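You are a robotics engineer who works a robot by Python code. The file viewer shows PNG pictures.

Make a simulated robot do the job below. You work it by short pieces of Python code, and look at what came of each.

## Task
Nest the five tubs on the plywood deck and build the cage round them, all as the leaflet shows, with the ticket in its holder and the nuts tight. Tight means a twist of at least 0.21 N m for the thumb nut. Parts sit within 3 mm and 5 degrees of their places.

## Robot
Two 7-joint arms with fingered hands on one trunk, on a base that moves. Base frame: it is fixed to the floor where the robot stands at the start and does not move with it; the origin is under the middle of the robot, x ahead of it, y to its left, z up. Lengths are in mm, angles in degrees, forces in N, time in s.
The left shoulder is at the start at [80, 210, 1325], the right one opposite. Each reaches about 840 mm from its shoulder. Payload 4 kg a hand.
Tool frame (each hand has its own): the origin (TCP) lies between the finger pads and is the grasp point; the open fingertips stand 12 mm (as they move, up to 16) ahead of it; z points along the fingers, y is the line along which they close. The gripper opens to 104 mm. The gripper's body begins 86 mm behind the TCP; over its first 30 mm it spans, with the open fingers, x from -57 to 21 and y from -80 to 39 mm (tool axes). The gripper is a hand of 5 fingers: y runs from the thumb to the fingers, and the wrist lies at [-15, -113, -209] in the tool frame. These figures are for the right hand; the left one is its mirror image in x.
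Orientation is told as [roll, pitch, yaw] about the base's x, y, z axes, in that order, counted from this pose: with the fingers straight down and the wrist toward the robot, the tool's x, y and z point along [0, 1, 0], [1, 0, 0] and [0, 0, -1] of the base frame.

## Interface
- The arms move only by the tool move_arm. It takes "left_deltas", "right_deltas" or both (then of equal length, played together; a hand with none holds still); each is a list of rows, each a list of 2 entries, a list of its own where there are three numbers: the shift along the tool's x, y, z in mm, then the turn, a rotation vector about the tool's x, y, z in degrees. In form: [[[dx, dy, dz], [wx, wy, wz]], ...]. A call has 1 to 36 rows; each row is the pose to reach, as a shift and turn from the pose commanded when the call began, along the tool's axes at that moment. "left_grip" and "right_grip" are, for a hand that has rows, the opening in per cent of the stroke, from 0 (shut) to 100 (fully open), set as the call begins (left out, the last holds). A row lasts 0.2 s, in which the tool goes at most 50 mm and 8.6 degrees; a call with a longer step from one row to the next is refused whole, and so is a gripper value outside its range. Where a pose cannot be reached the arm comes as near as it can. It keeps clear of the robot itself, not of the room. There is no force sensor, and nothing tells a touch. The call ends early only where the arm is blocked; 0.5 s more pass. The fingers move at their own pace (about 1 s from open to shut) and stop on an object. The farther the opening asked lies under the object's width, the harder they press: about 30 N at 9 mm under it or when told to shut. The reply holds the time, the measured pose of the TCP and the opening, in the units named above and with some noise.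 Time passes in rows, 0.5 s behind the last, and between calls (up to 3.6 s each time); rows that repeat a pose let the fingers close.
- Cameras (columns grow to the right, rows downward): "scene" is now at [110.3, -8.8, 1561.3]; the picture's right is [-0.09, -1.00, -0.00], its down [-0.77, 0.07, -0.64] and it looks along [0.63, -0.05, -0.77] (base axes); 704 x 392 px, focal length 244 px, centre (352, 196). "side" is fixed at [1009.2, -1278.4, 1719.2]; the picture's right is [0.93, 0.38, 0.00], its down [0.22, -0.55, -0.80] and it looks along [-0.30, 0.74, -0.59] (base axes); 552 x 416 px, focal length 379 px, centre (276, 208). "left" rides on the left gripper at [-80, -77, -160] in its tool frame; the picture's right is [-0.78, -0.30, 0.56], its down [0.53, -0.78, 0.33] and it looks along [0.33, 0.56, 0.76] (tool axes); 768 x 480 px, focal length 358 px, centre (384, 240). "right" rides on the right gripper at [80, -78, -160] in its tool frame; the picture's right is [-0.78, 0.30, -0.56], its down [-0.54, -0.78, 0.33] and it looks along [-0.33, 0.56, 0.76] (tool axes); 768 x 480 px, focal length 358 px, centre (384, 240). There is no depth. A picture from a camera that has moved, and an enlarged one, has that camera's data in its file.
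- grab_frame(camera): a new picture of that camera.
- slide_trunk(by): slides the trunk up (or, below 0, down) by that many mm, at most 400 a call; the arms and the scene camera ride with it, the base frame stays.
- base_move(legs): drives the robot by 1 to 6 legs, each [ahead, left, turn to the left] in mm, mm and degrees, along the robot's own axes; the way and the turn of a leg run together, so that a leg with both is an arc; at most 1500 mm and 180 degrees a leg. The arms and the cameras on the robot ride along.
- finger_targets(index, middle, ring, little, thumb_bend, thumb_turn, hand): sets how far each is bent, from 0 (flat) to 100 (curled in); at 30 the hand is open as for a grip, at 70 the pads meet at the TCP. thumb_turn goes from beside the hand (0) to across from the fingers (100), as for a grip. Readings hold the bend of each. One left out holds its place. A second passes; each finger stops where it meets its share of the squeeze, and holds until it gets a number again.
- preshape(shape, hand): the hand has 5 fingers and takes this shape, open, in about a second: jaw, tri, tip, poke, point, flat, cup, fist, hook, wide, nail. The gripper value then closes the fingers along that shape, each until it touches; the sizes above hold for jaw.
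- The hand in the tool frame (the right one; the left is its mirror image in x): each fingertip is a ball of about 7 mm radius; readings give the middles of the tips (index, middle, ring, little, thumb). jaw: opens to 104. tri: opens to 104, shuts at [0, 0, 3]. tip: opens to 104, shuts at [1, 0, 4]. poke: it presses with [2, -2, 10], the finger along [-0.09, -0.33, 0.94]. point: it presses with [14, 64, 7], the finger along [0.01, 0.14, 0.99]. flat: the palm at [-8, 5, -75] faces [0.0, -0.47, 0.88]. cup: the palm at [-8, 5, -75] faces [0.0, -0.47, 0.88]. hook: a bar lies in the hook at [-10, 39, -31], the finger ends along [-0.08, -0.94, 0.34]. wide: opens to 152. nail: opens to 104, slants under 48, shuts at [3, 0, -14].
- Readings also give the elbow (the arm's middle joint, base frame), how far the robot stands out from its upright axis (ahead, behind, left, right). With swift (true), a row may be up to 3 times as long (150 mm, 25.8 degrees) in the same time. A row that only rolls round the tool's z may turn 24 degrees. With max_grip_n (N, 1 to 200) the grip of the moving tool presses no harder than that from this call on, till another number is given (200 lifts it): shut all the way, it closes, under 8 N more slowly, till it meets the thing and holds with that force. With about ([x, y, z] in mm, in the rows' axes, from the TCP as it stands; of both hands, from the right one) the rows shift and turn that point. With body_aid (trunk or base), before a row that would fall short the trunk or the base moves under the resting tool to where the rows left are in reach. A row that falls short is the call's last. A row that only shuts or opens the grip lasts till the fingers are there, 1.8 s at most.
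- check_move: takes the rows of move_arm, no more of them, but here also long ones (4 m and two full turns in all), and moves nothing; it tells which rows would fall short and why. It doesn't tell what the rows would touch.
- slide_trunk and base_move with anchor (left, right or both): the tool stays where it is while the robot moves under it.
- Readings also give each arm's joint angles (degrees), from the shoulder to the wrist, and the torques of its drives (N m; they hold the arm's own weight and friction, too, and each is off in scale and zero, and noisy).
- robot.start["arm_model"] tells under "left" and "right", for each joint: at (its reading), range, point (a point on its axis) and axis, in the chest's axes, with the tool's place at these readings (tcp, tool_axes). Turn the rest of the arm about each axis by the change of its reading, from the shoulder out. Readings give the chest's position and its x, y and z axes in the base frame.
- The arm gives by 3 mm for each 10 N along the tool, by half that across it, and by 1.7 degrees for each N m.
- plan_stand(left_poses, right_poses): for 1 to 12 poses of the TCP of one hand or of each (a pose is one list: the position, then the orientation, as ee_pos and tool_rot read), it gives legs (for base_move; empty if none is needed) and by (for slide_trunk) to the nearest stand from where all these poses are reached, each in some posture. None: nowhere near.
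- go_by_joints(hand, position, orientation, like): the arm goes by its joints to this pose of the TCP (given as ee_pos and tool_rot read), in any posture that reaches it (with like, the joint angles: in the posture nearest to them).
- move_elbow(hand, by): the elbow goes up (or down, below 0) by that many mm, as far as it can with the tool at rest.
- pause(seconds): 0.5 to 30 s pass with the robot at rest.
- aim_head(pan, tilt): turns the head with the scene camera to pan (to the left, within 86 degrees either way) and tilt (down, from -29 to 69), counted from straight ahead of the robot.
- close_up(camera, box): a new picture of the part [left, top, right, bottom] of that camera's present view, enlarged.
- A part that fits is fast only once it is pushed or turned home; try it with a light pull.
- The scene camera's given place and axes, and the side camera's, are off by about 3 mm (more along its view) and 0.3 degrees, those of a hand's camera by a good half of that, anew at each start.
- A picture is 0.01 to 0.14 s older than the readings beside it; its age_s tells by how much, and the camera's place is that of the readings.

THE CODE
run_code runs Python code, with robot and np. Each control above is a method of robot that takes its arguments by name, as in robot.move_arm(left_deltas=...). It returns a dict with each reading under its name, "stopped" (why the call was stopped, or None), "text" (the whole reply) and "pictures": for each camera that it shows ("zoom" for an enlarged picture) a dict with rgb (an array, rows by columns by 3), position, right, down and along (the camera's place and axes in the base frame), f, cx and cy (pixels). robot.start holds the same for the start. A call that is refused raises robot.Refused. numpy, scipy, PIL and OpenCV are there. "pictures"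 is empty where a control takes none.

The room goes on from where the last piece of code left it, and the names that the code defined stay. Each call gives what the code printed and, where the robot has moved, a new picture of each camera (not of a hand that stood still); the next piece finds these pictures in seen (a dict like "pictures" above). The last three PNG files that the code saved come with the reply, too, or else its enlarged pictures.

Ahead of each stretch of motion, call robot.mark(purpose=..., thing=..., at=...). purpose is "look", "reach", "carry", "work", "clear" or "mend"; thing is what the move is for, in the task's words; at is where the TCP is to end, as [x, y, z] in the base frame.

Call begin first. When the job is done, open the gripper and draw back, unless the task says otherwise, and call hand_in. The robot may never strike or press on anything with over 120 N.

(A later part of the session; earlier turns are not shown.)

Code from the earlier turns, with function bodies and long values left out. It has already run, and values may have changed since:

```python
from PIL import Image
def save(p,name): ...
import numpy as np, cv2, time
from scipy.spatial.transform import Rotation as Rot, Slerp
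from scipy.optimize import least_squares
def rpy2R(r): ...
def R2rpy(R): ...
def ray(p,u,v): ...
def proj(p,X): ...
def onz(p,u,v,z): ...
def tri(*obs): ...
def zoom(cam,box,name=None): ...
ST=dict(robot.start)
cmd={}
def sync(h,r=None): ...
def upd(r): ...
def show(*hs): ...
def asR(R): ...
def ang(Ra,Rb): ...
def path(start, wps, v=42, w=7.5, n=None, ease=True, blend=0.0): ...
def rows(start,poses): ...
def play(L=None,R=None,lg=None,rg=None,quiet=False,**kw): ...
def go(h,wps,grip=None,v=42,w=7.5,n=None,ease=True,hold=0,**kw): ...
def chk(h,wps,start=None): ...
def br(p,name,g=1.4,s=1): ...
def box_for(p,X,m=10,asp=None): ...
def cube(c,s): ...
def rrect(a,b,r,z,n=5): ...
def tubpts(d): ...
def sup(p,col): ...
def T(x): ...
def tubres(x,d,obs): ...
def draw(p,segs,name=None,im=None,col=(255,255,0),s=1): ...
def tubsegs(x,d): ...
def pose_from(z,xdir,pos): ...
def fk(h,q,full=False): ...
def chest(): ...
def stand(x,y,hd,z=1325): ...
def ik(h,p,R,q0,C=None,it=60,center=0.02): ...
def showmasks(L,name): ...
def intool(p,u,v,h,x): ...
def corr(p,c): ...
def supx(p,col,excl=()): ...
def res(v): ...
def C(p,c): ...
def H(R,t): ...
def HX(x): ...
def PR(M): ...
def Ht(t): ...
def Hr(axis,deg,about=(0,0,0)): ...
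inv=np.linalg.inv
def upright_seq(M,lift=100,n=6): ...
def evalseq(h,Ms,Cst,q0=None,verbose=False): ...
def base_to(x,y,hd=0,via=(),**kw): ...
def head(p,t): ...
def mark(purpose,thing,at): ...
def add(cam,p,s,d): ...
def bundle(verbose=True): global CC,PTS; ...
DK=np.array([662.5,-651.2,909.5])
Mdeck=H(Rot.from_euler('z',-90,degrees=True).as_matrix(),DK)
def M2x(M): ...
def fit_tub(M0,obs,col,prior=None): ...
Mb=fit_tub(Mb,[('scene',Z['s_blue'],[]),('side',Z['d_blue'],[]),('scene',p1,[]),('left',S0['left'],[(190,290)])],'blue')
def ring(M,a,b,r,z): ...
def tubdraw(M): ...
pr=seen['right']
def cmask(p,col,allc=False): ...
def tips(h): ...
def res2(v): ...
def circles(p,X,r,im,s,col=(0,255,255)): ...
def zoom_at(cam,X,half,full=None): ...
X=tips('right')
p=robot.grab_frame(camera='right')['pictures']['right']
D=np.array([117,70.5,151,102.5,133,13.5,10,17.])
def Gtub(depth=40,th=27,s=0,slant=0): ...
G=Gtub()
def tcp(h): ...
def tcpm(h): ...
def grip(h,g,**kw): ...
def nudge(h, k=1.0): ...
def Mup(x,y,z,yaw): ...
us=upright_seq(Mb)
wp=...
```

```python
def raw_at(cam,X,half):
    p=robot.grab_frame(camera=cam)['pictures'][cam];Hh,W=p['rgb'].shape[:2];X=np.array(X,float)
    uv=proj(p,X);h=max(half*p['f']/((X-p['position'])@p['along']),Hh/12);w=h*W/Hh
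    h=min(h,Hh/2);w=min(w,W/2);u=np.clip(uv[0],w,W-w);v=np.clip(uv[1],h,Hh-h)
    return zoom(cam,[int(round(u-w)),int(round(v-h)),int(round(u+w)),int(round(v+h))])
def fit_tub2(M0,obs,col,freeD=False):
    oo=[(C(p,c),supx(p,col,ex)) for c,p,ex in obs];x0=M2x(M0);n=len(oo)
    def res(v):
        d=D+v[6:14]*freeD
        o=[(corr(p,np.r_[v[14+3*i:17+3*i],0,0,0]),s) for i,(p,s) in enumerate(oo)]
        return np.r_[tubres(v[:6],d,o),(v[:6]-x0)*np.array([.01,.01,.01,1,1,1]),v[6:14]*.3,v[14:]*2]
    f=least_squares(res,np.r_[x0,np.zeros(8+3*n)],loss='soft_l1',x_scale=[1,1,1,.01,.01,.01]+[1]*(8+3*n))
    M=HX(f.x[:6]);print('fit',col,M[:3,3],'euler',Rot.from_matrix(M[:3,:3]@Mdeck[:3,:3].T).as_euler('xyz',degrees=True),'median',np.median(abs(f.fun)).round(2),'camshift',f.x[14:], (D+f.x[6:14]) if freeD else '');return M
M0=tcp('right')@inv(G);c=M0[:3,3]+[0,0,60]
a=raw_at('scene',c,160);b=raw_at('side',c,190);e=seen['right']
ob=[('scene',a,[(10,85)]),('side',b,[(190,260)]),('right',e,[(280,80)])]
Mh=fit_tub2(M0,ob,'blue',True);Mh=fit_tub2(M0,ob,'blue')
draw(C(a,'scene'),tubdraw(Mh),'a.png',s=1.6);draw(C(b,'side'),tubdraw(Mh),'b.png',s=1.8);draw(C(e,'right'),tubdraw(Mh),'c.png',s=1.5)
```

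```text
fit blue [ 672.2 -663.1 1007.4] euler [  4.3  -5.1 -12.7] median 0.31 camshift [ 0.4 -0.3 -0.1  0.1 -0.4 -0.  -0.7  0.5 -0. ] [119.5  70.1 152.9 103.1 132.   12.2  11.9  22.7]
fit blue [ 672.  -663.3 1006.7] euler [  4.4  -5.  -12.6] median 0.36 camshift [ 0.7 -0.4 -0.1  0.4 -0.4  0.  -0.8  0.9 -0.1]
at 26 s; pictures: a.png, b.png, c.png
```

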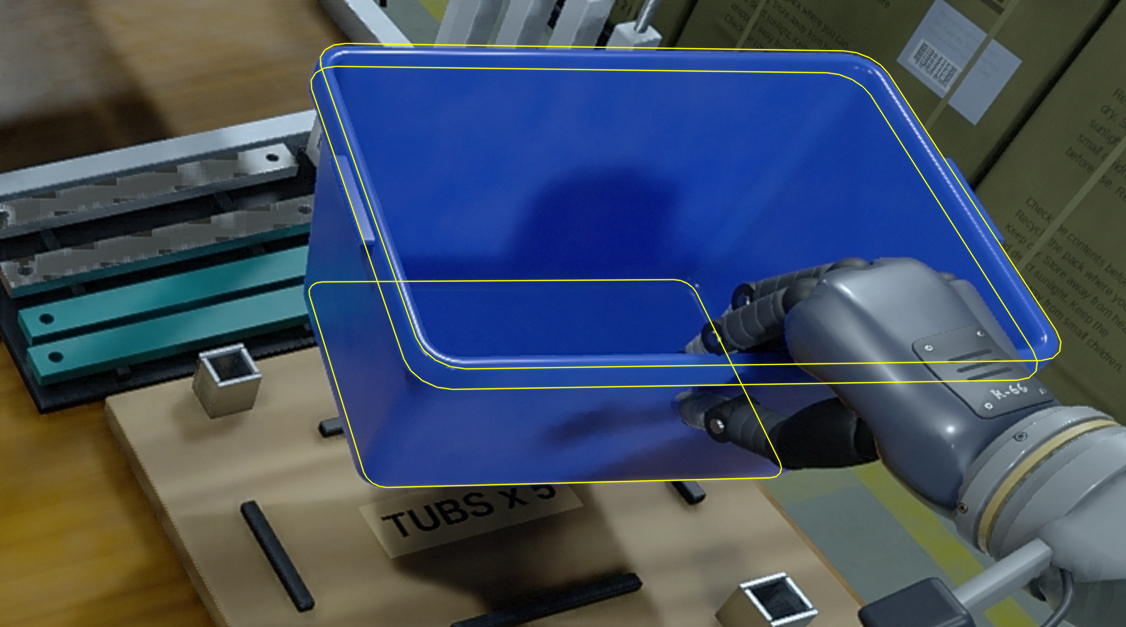

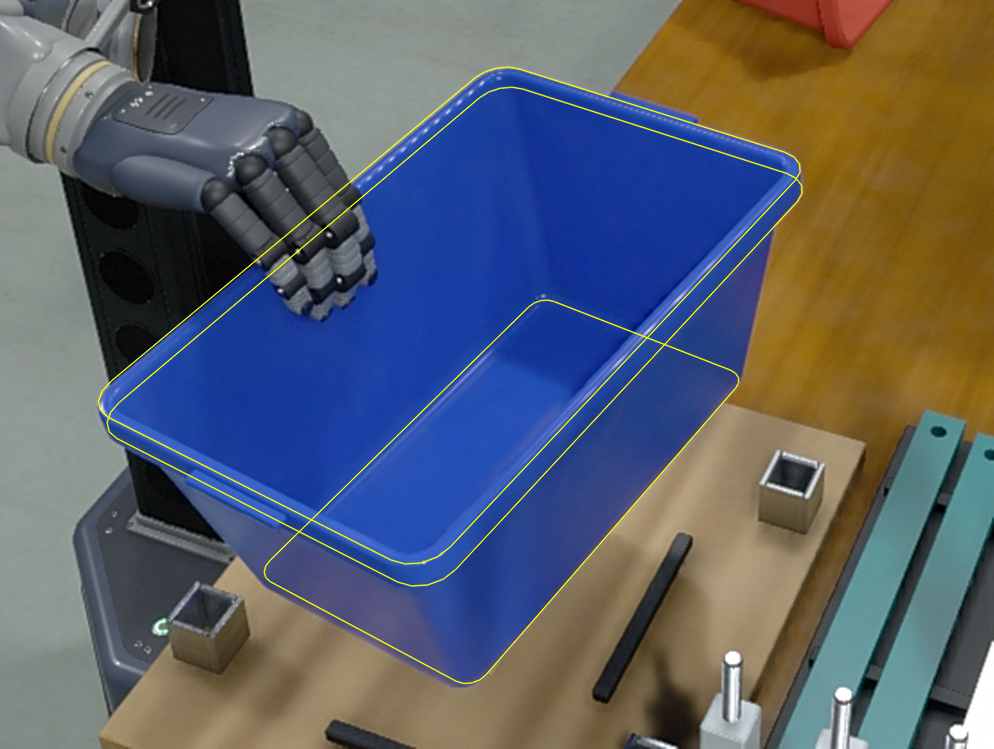

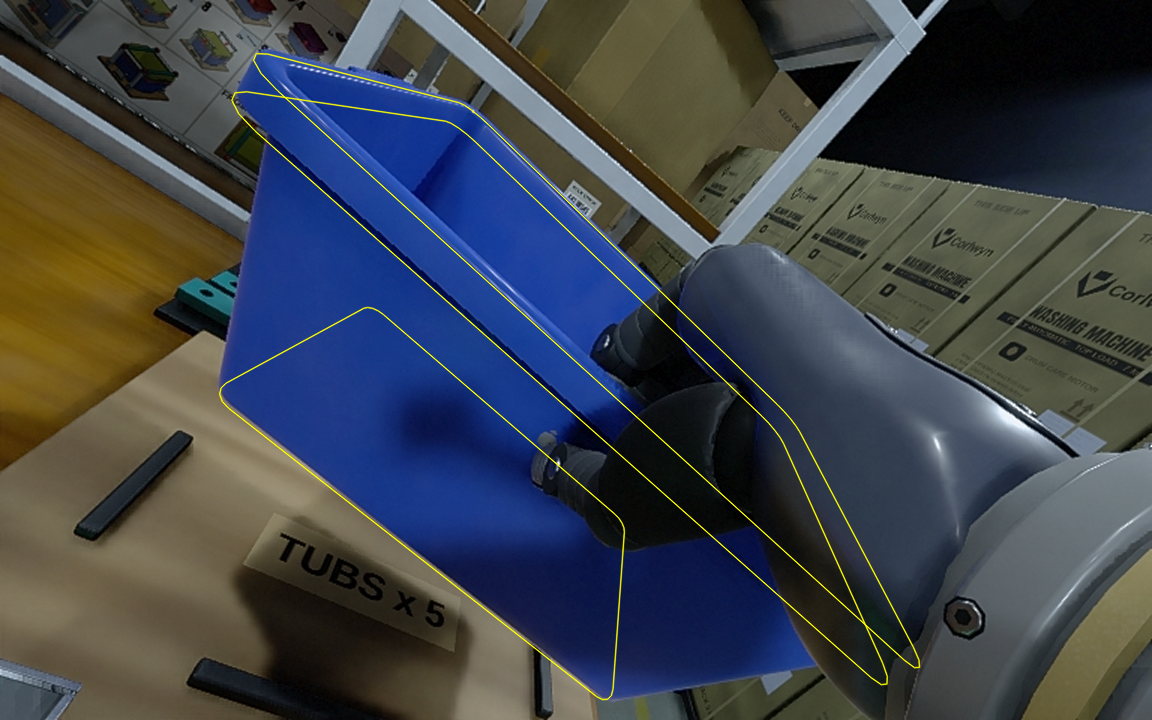

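```python
D=np.array([119.5,70.1,152.7,103,132,12.3,12,21.])
br(zoom('right',[0,0,250,150]),'a.png',g=2.0,s=1.6)
Gh=inv(Mh)@tcp('right')
go('right',[PR(Ht([0,0,55])@Mdeck@Gh),PR(Ht([0,0,20])@Mdeck@Gh)],v=18,w=3.5)
M0=tcp('right')@inv(Gh);c=M0[:3,3]+[0,0,50]
a=raw_at('scene',c,160);b=raw_at('side',c,190);e=robot.grab_frame(camera='right')['pictures']['right']
ob=[('scene',a,[(0,85)]),('side',b,[(190,260)]),('right',e,[(280,80)])]
Mh=fit_tub2(M0,ob,'blue')
draw(C(a,'scene'),tubdraw(Mh),'b.png',s=1.6);draw(C(b,'side'),tubdraw(Mh),'c.png',s=1.8)
```

```text
right pos [572.7, -654.1, 1027.6] rot [-3.5, -31.2, 14.4] w 0.1 | cmd [ 572.2 -653.2 1026.8] [ -3.7 -31.1  14.5] q [86.9, 22.2, -23.0, 86.6, 73.4, -82.4, -71.5] elbow [242.2, -454.2, 1042.0]
fit blue [ 663.2 -645.   931.6] euler [-1.2 -0.2  5. ] median 0.35 camshift [ 0.5 -0.3  0.8 -0.1 -1.5  1.9  0.2  0.   0. ]
at 28 s; pictures: scene, right, side, a.png, b.png, c.png
```

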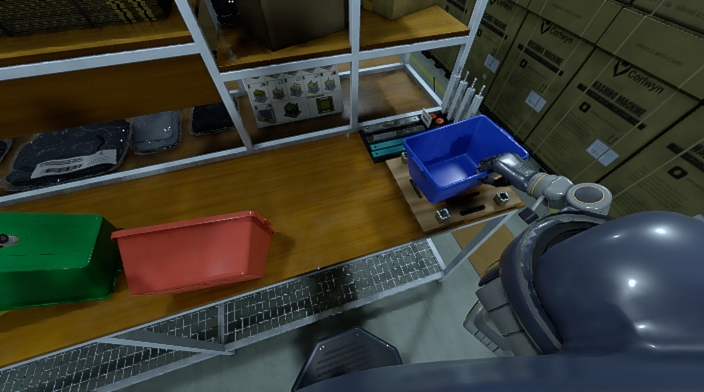

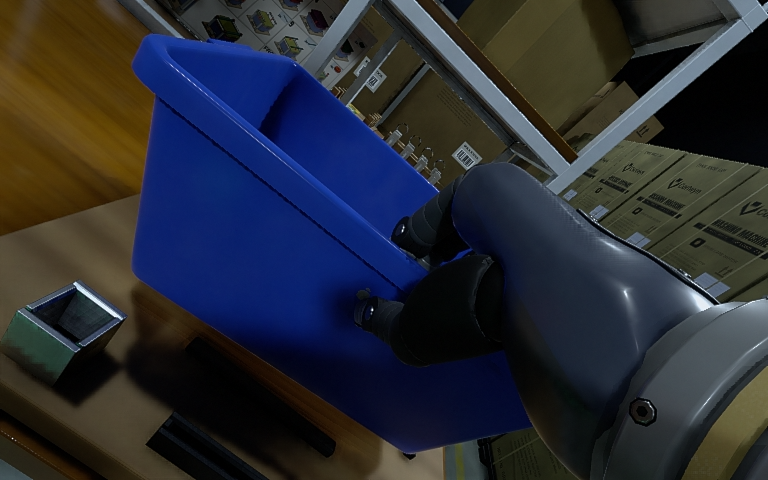

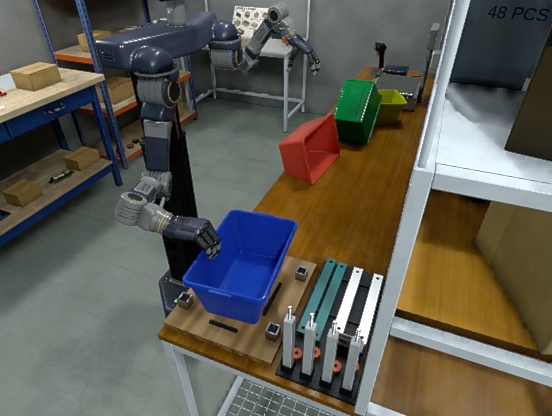

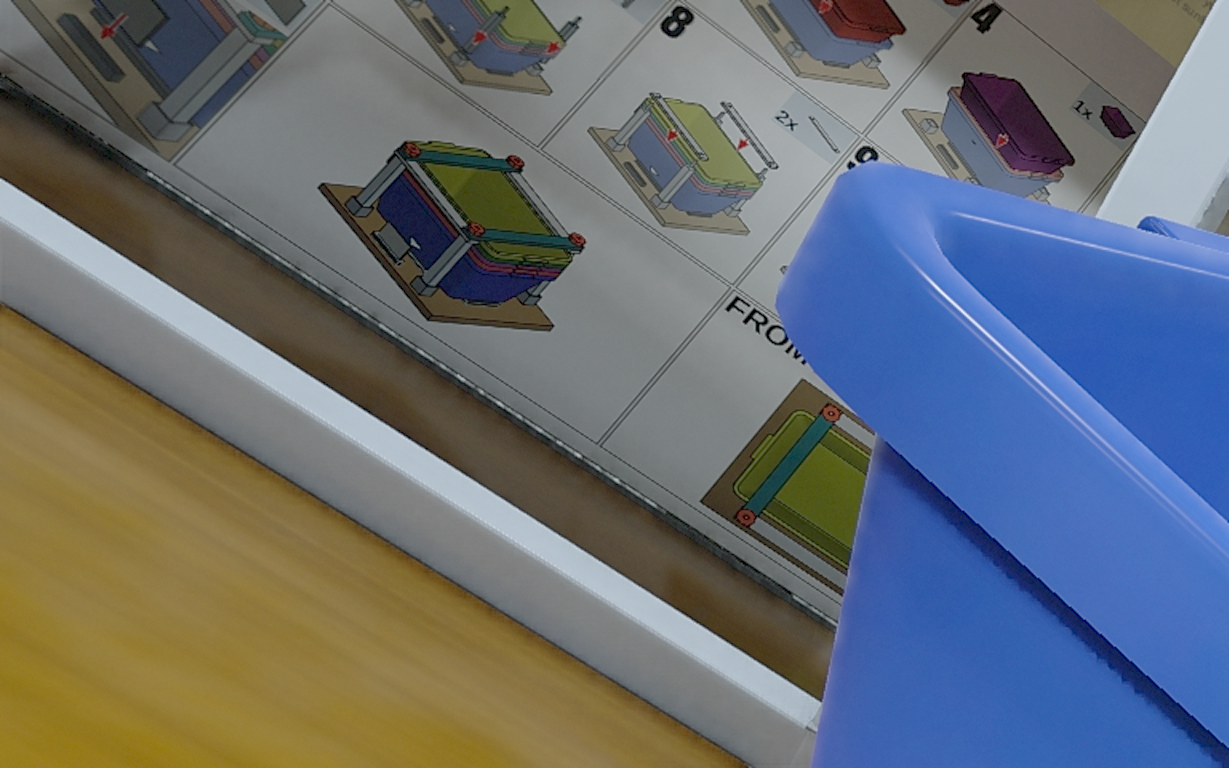

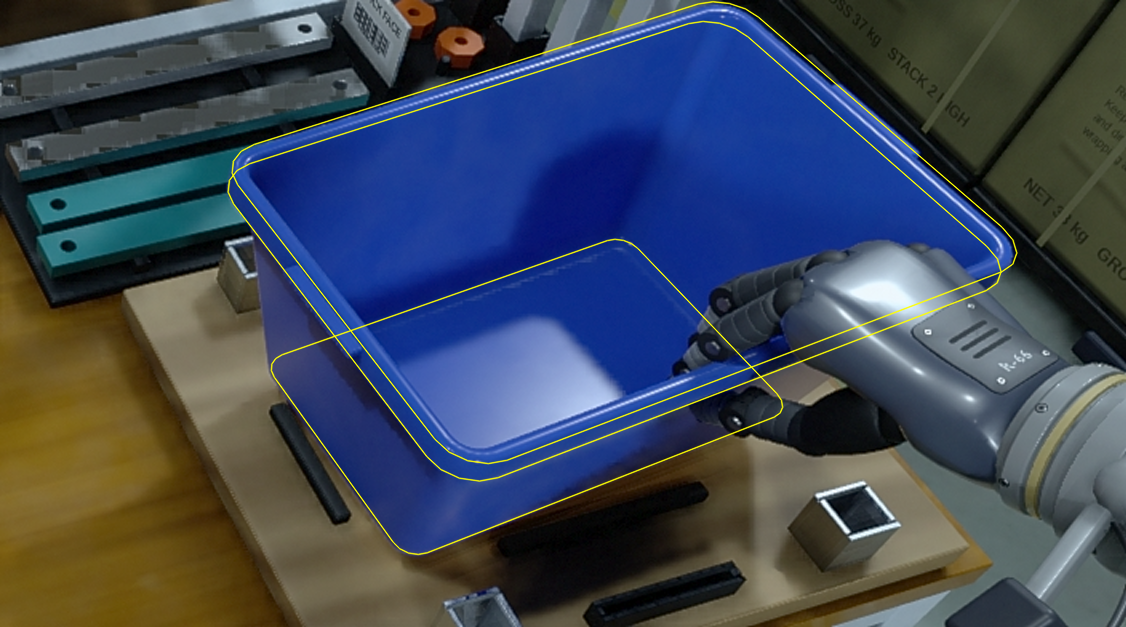

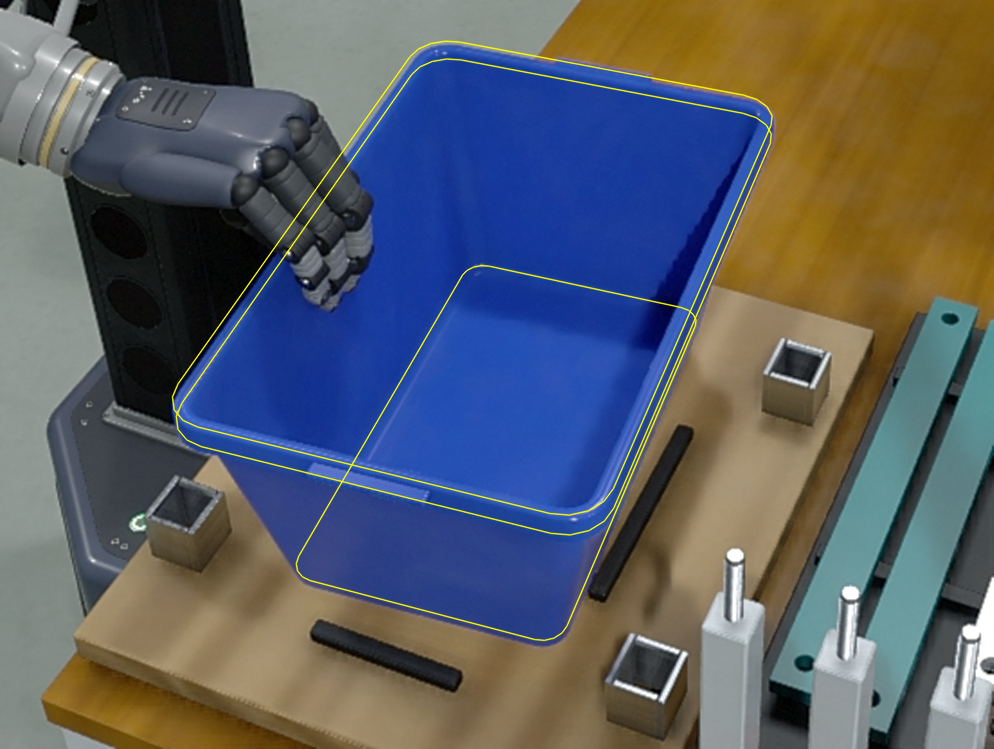

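```python
p=zoom('right',[270,0,400,80]);br(p,'a.png',g=2.4,s=1.6)
p=zoom('right',[170,0,420,130]);br(p,'b.png',g=2.2,s=1.6)
```

```text
at 28 s; pictures: a.png, b.png
```

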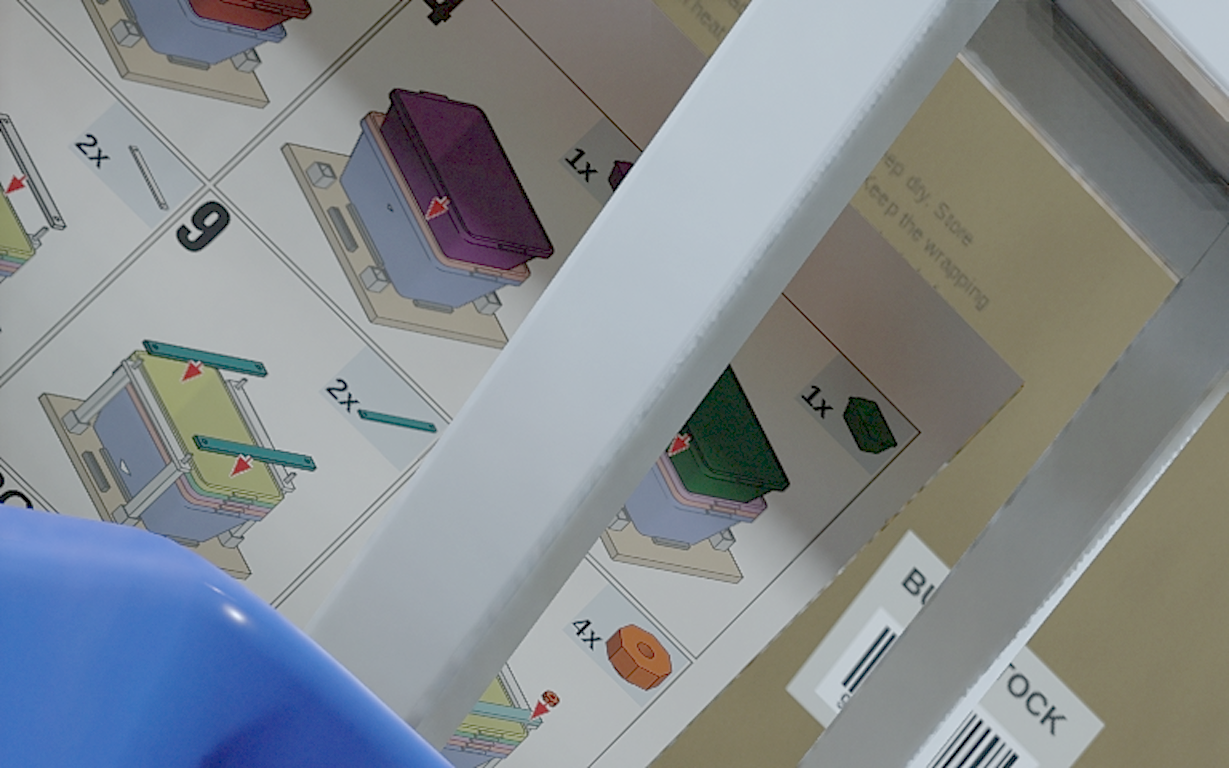

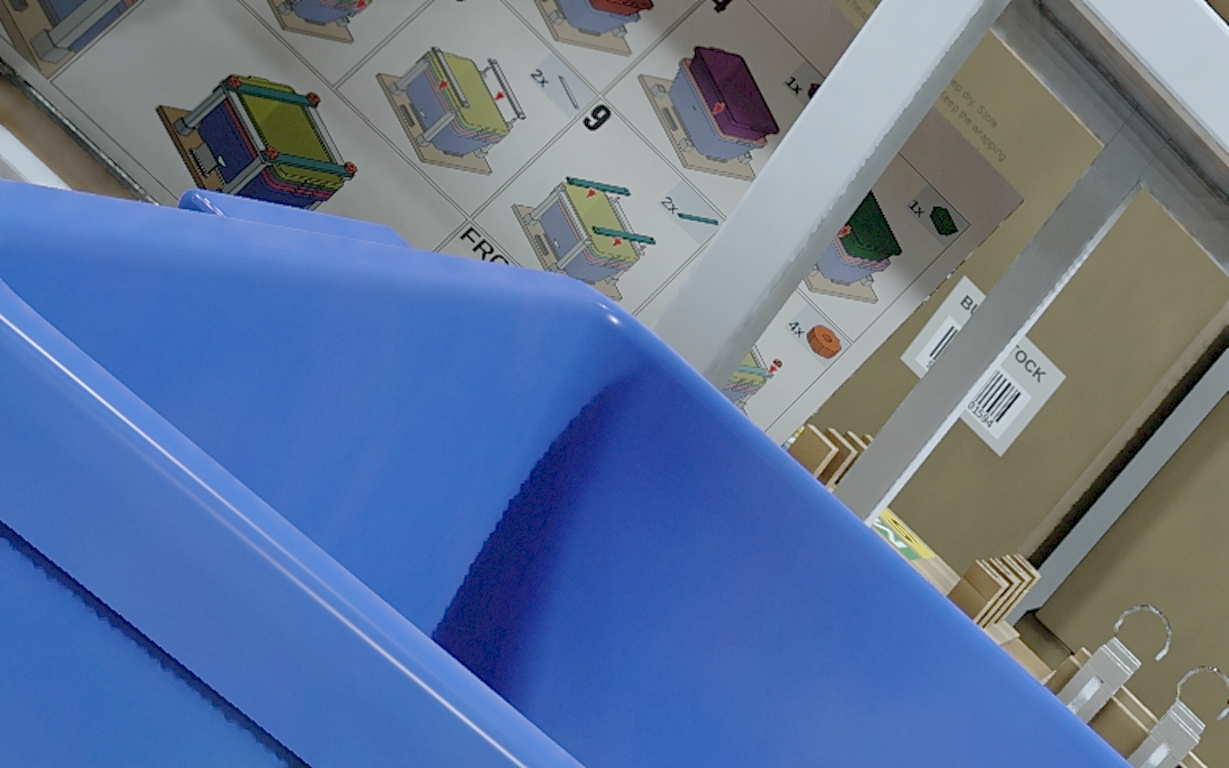

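```python
def yawcorr(Mh,Mt,dz):
    # rigid correction with yaw and shift only: base centre onto the target
    e=Rot.from_matrix(Mh[:3,:3]@Mt[:3,:3].T).as_euler('xyz',degrees=True)
    return Ht(Mt[:3,3]+[0,0,dz]-Mh[:3,3])@Hr([0,0,1],-e[2],Mh[:3,3])
K=yawcorr(Mh,Mdeck,11);M0=K@Mh
go('right',[PR(K@tcp('right'))],v=8,w=2)
c=M0[:3,3]+[0,0,50]
a=raw_at('scene',c,170);b=raw_at('side',c,190);e=robot.grab_frame(camera='right')['pictures']['right']
ob=[('scene',a,[(0,85)]),('side',b,[(190,260)]),('right',e,[(280,80)])]
Mh=fit_tub2(M0,ob,'blue')
cl=[ring(Mdeck,119.5,70.1,12,0)]
im=draw(C(a,'scene'),tubdraw(Mh),s=1.8);draw(C(a,'scene'),cl,'a.png',im=im,s=1.8,col=(0,255,0))
im=draw(C(b,'side'),tubdraw(Mh),s=2);draw(C(b,'side'),cl,'b.png',im=im,s=2,col=(0,255,0))
im=draw(C(e,'right'),tubdraw(Mh),s=1.6);draw(C(e,'right'),cl,'c.png',im=im,s=1.6,col=(0,255,0))
```

```text
right pos [571.3, -650.9, 1015.5] rot [-3.7, -31.0, 9.4] w 0.1 | cmd [ 571.1 -651.4 1015.7] [ -3.7 -31.1   9.5] q [87.4, 17.5, -22.6, 90.1, 70.0, -78.6, -70.5] elbow [242.2, -434.3, 1033.8]
fit blue [ 661.3 -653.   919.7] euler [-0.9 -0.1 -0.8] median 0.35 camshift [ 1.5  0.1  0.6 -0.3 -0.8  0.6  0.1 -0.6  0.4]
at 30 s; pictures: scene, right, side, a.png, b.png, c.png
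```

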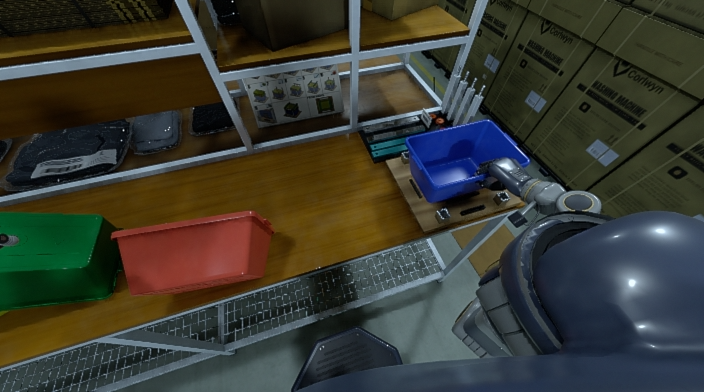

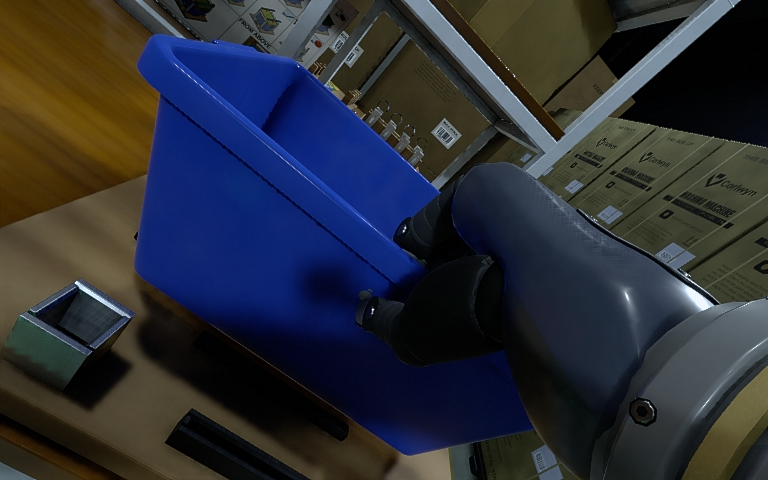

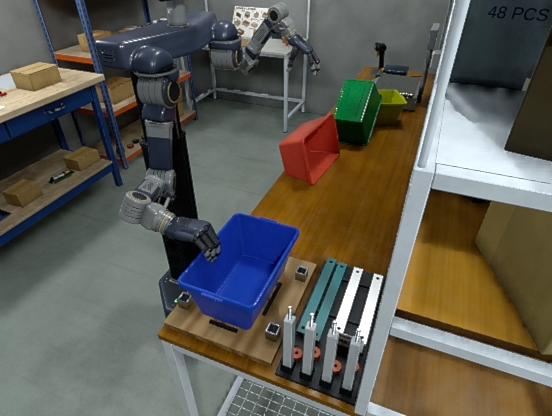

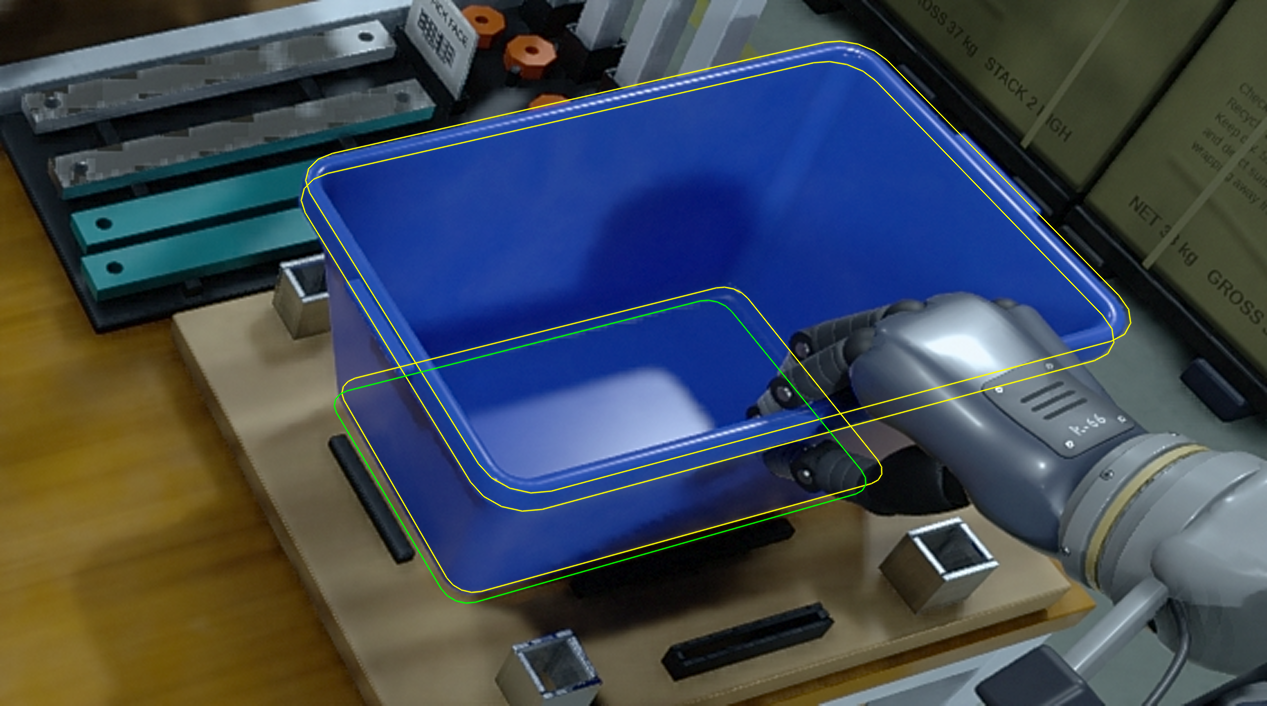

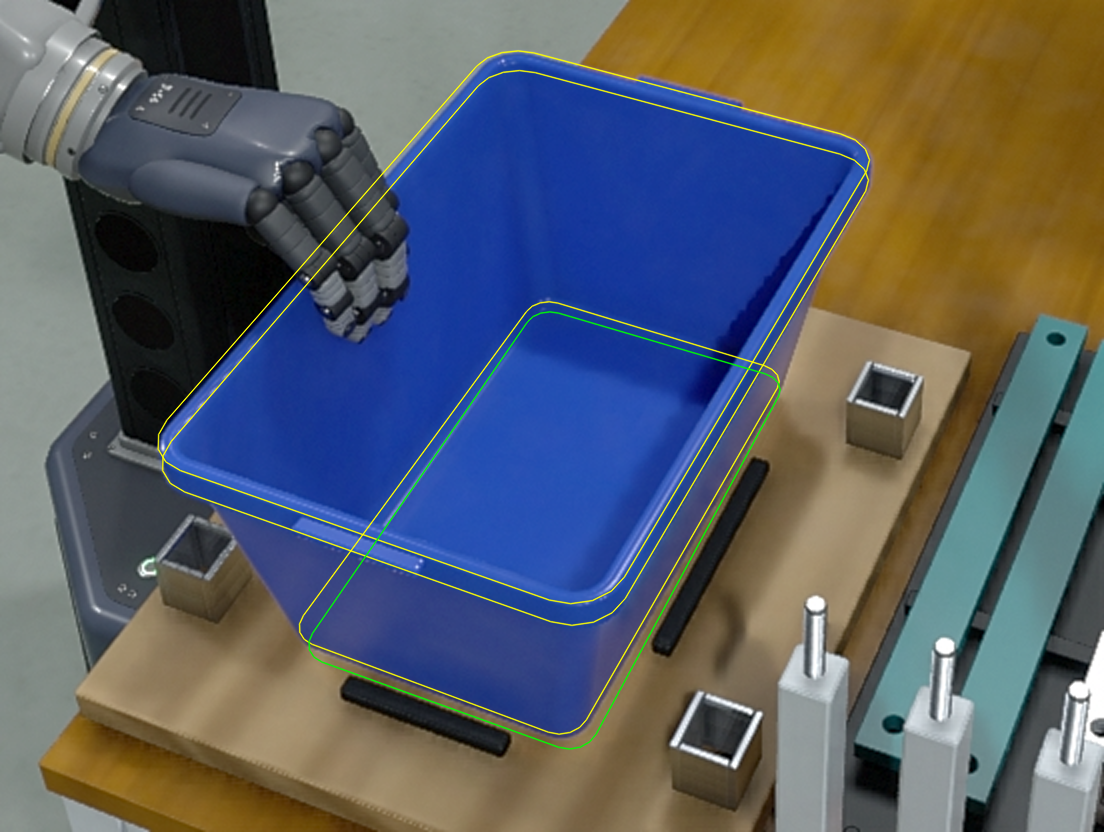

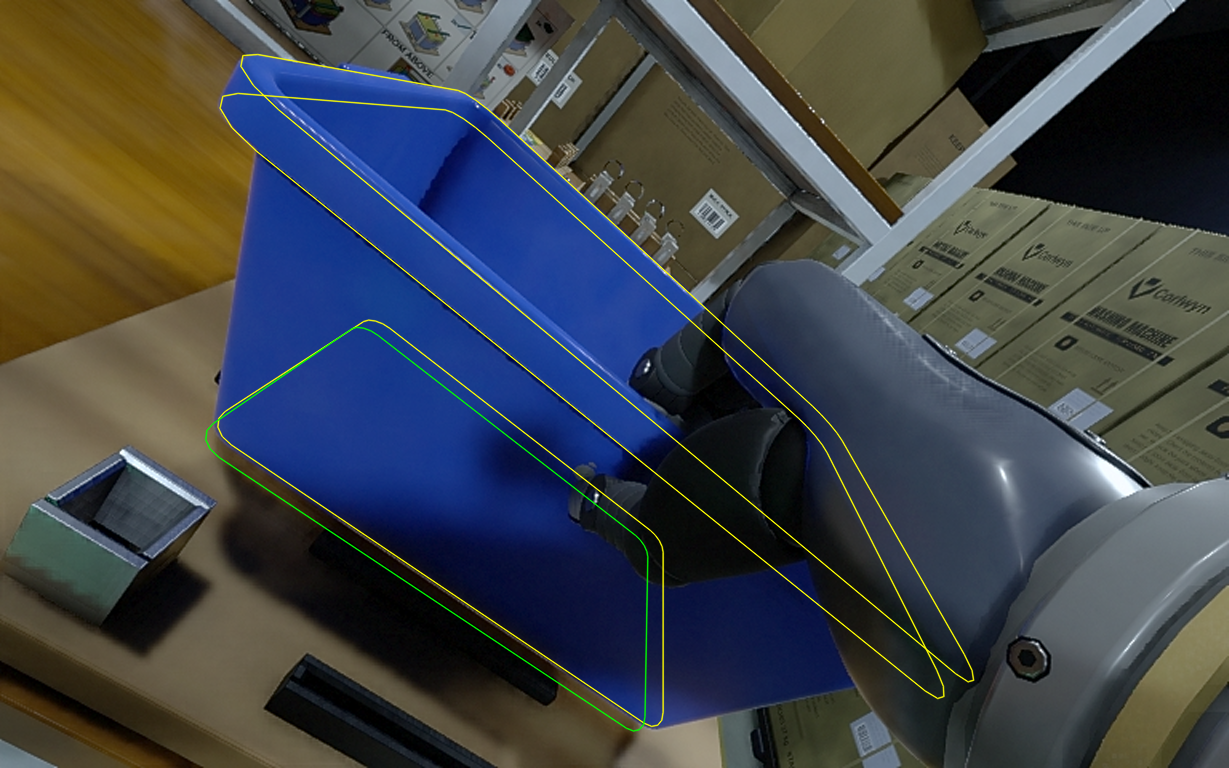

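```python
K=yawcorr(Mh,Mdeck,-1.5);K1=Ht([0,0,7])@K;M0=K@Mh
go('right',[PR(K1@tcp('right')),PR(K@tcp('right'))],v=5,w=2)
def meas_deck(M0,col,ex={'scene':[(0,85)],'side':[(190,260)],'right':[(280,80)]}):
    c=M0[:3,3]+[0,0,50];ob=[]
    for cam in ex:
        p=raw_at(cam,c,175 if cam=='scene' else 190) if cam in('scene','side') else robot.grab_frame(camera=cam)['pictures'][cam]
        ob.append((cam,p,ex[cam]))
    M=fit_tub2(M0,ob,col)
    for (cam,p,_),n in zip(ob,'abc'): draw(C(p,cam),tubdraw(M),n+'.png',s=1.5)
    return M
Mh=meas_deck(M0,'blue')
```

```text
right pos [571.8, -650.3, 1007.2] rot [-4.0, -31.4, 10.3] w 0.1 | cmd [ 572.3 -650.9 1004. ] [ -3.7 -31.1  10.4] q [87.1, 17.4, -22.5, 88.4, 70.7, -78.3, -72.8] elbow [239.7, -431.5, 1033.3]
fit blue [ 663.6 -649.4  914. ] euler [-0.  -0.9 -0.4] median 0.3 camshift [ 0.6 -0.3 -0.1 -0.1 -1.5  0.6 -0.2  0.2  0.9]
at 31 s; pictures: scene, right, side, a.png, b.png, c.png
```

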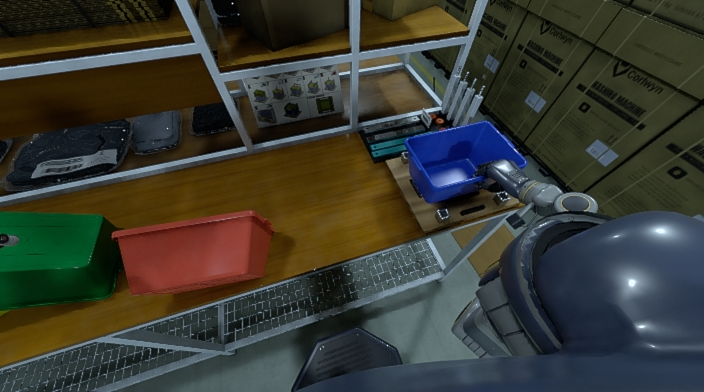

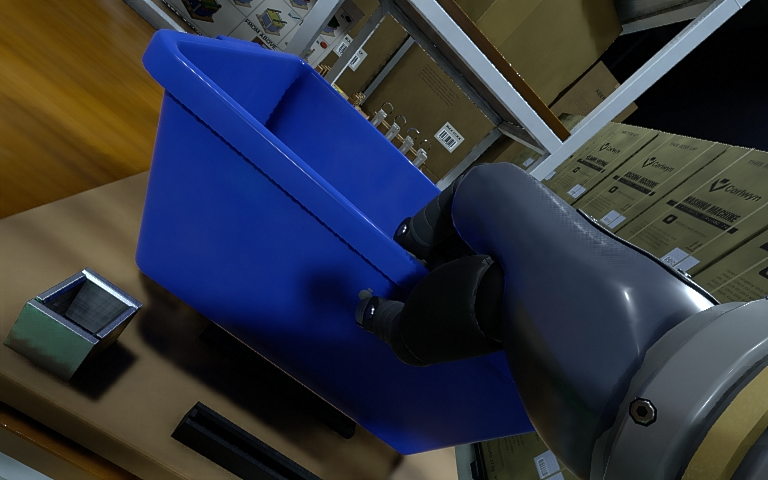

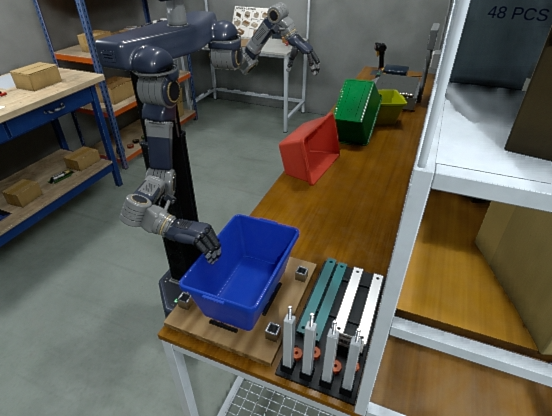

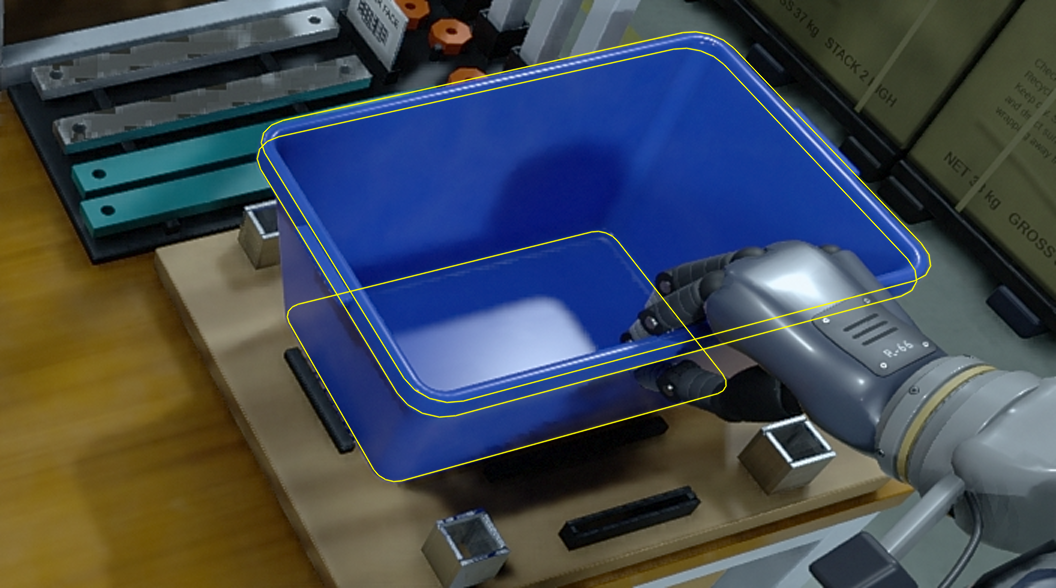

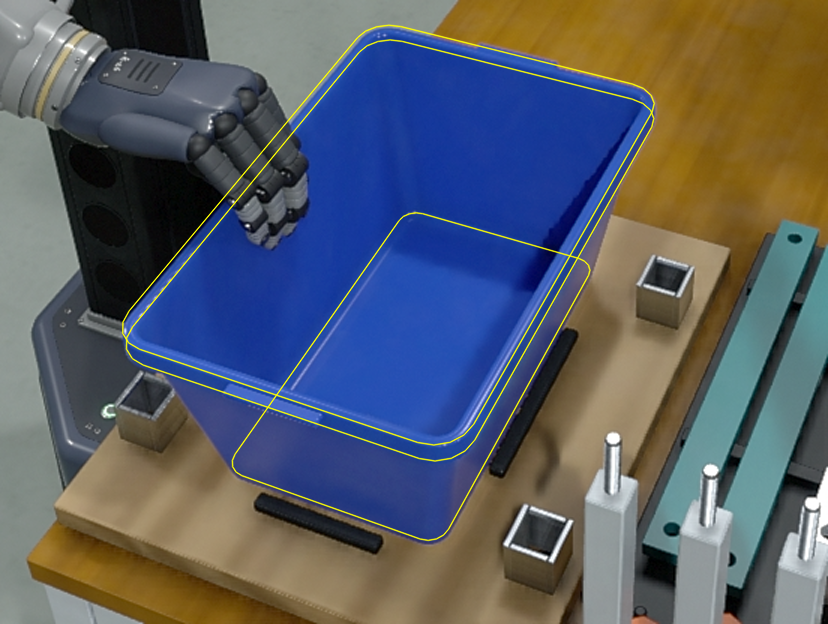

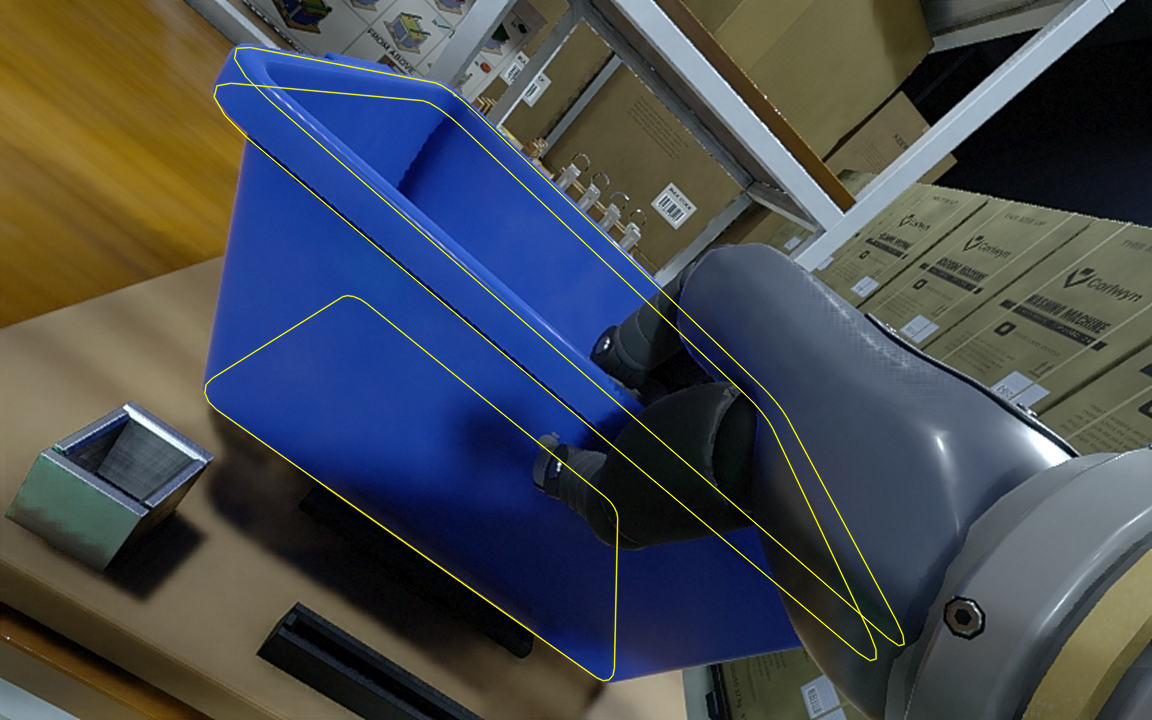

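```python
go('right',[(cmd['right'][0]+[-0.8,-1.2,2.0],None)])
mark('clear','blue tub',[470,-600,1150])
grip('right',45)
p0=cmd['right'][0]
go('right',[(p0+[-6,0,35],None),(p0+[-14,0,75],None),([470,-560,1170],[0,-15,5])],v=35)
Mh=meas_deck(Mh,'blue',{'scene':[],'side':[]})
```

```text
right pos [571.7, -650.4, 1007.2] rot [-3.8, -31.2, 10.4] w 0.1 | cmd [ 571.5 -652.1 1006. ] [ -3.7 -31.1  10.4] q [87.2, 17.5, -22.4, 88.4, 70.7, -78.5, -72.7] elbow [239.7, -431.5, 1033.3]
right pos [572.3, -651.7, 1006.4] rot [-3.8, -31.2, 10.4] w 46.8 | cmd [ 571.5 -652.1 1006. ] [ -3.7 -31.1  10.4] q [87.1, 17.4, -22.5, 88.0, 70.7, -78.3, -73.1] elbow [239.7, -431.5, 1033.3]
right pos [470.2, -558.5, 1170.6] rot [-0.3, -15.3, 4.9] w 46.9 | cmd [ 470. -560. 1170.] [ -0. -15.   5.] q [93.4, 32.8, -20.8, 126.5, 71.5, -111.5, -22.2] elbow [232.4, -506.4, 1064.9]
fit blue [ 665.7 -650.6  911.5] euler [-0.3 -0.8 -0.6] median 0.46 camshift [ 0.6 -0.1 -3.   0.6  0.3  0.7]
at 35 s; pictures: scene, right, side, a.png, b.png
```

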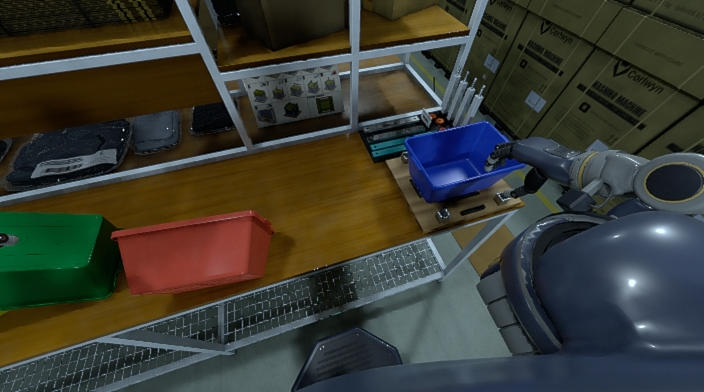

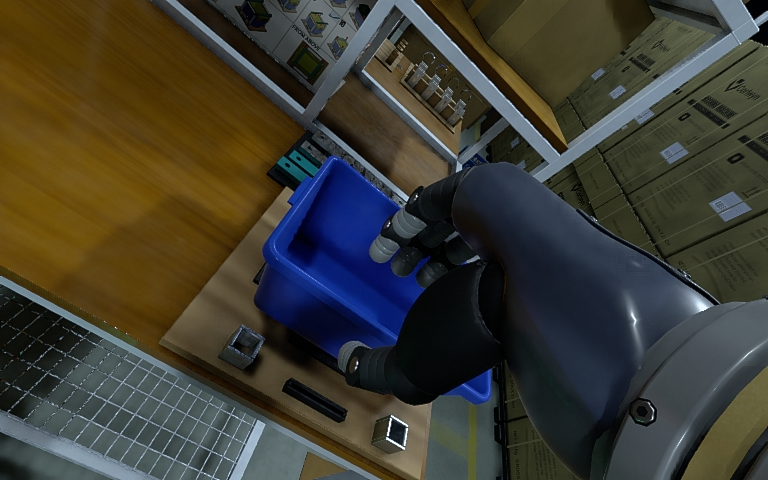

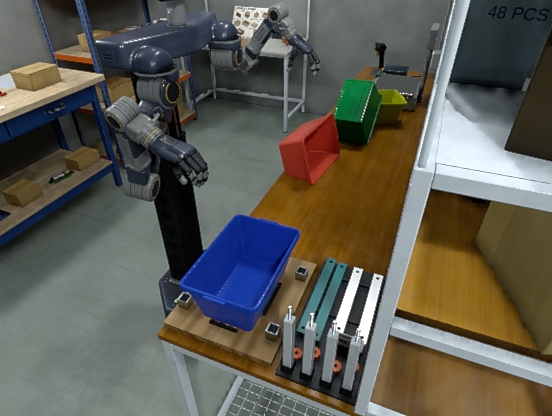

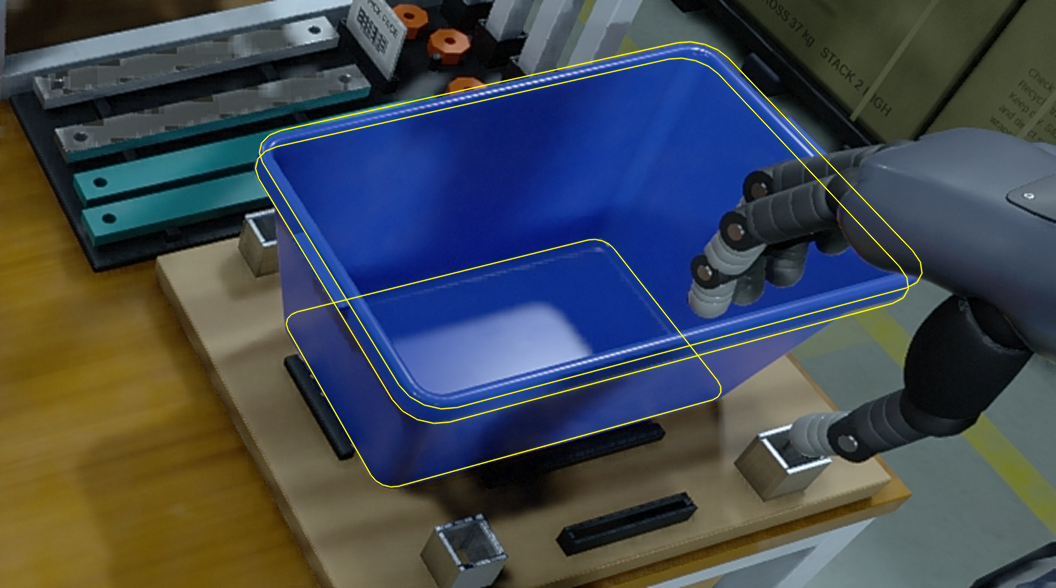

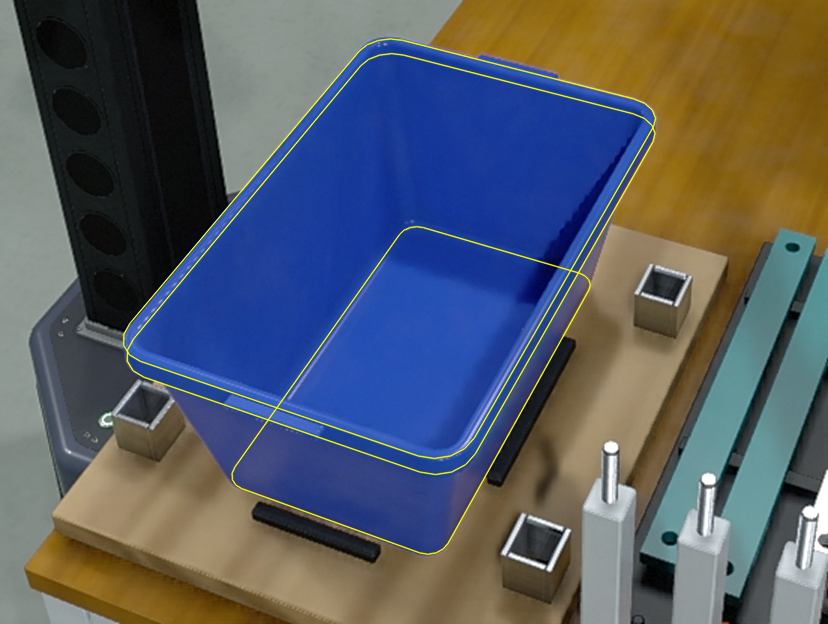

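```python
from scipy.ndimage import map_coordinates, gaussian_filter
def samp(S,step=4):
    S=np.array(S,float);P=[];Tn=[]
    for a,b in zip(S[:-1],S[1:]):
        L=np.linalg.norm(b-a)
        if L<1e-6: continue
        n=max(1,int(L/step))
        for k in range(n): P.append(a+(b-a)*(k+.5)/n);Tn.append((b-a)/L)
    return np.array(P),np.array(Tn)
def find_edges(p,P,Tn,k=5,thr=6,sg=0.9,prefer=0.0):
    if '_g' not in p: p['_g']=gaussian_filter(255*(p['rgb']/255.)**(1/1.4),(sg,sg,0))
    g=p['_g'];uv=proj(p,P);t=proj(p,P+Tn*.5)-uv;t/=np.linalg.norm(t,axis=1)[:,None]+1e-12;n=np.c_[-t[:,1],t[:,0]]
    o=np.arange(-k-1,k+1.01,.5);prof=0
    for a in(-1.5,0,1.5):
        Q=uv[:,None]+n[:,None]*o[None,:,None]+a*t[:,None]-.5
        prof=prof+np.stack([map_coordinates(g[...,c],[Q[...,1],Q[...,0]],order=1,mode='nearest') for c in range(3)],-1)/3
    gr=np.linalg.norm(prof[:,2:]-prof[:,:-2],axis=2);oo=o[1:-1]
    i=np.argmax((gr*np.exp(-prefer*(oo/k)**2))[:,1:-1],1)+1;r=np.arange(len(P));a,b,c=gr[r,i-1],gr[r,i],gr[r,i+1]
    d=oo[i]+.5*np.clip(.5*(a-c)/(a-2*b+c-1e-9),-1,1)
    Hh,W=g.shape[:2];ok=(b>thr)&(b>=a)&(b>=c)&(uv[:,0]>k+2)&(uv[:,0]<W-k-2)&(uv[:,1]>k+2)&(uv[:,1]<Hh-k-2)
    return uv+n*d[:,None],n,ok
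def sq(c,h,z=None):
    c=np.array(c,float);return np.array([c+[a*h,b*h,0] for a,b in((1,1),(-1,1),(-1,-1),(1,-1),(1,1))])
SOCK={n:DK+[sx*126.2,sy*105.3,30.3] for n,sx,sy in(('NL',-1,1),('NR',-1,-1),('FL',1,1),('FR',1,-1))}
a=raw_at('scene',DK+[0,0,40],200);b=raw_at('side',DK+[0,0,50],200);e=zoom('right',[150,140,520,480])
for p,cam,n in((a,'scene','a'),(b,'side','b'),(e,'right','c')):
    im=draw(C(p,cam),[sq(s,14.3) for s in SOCK.values()],s=2,col=(255,0,0));draw(C(p,cam),tubdraw(Ht([0,0,3])@Mdeck),n+'.png',im=im,s=2)
```

```text
at 35 s; pictures: a.png, b.png, c.png
```

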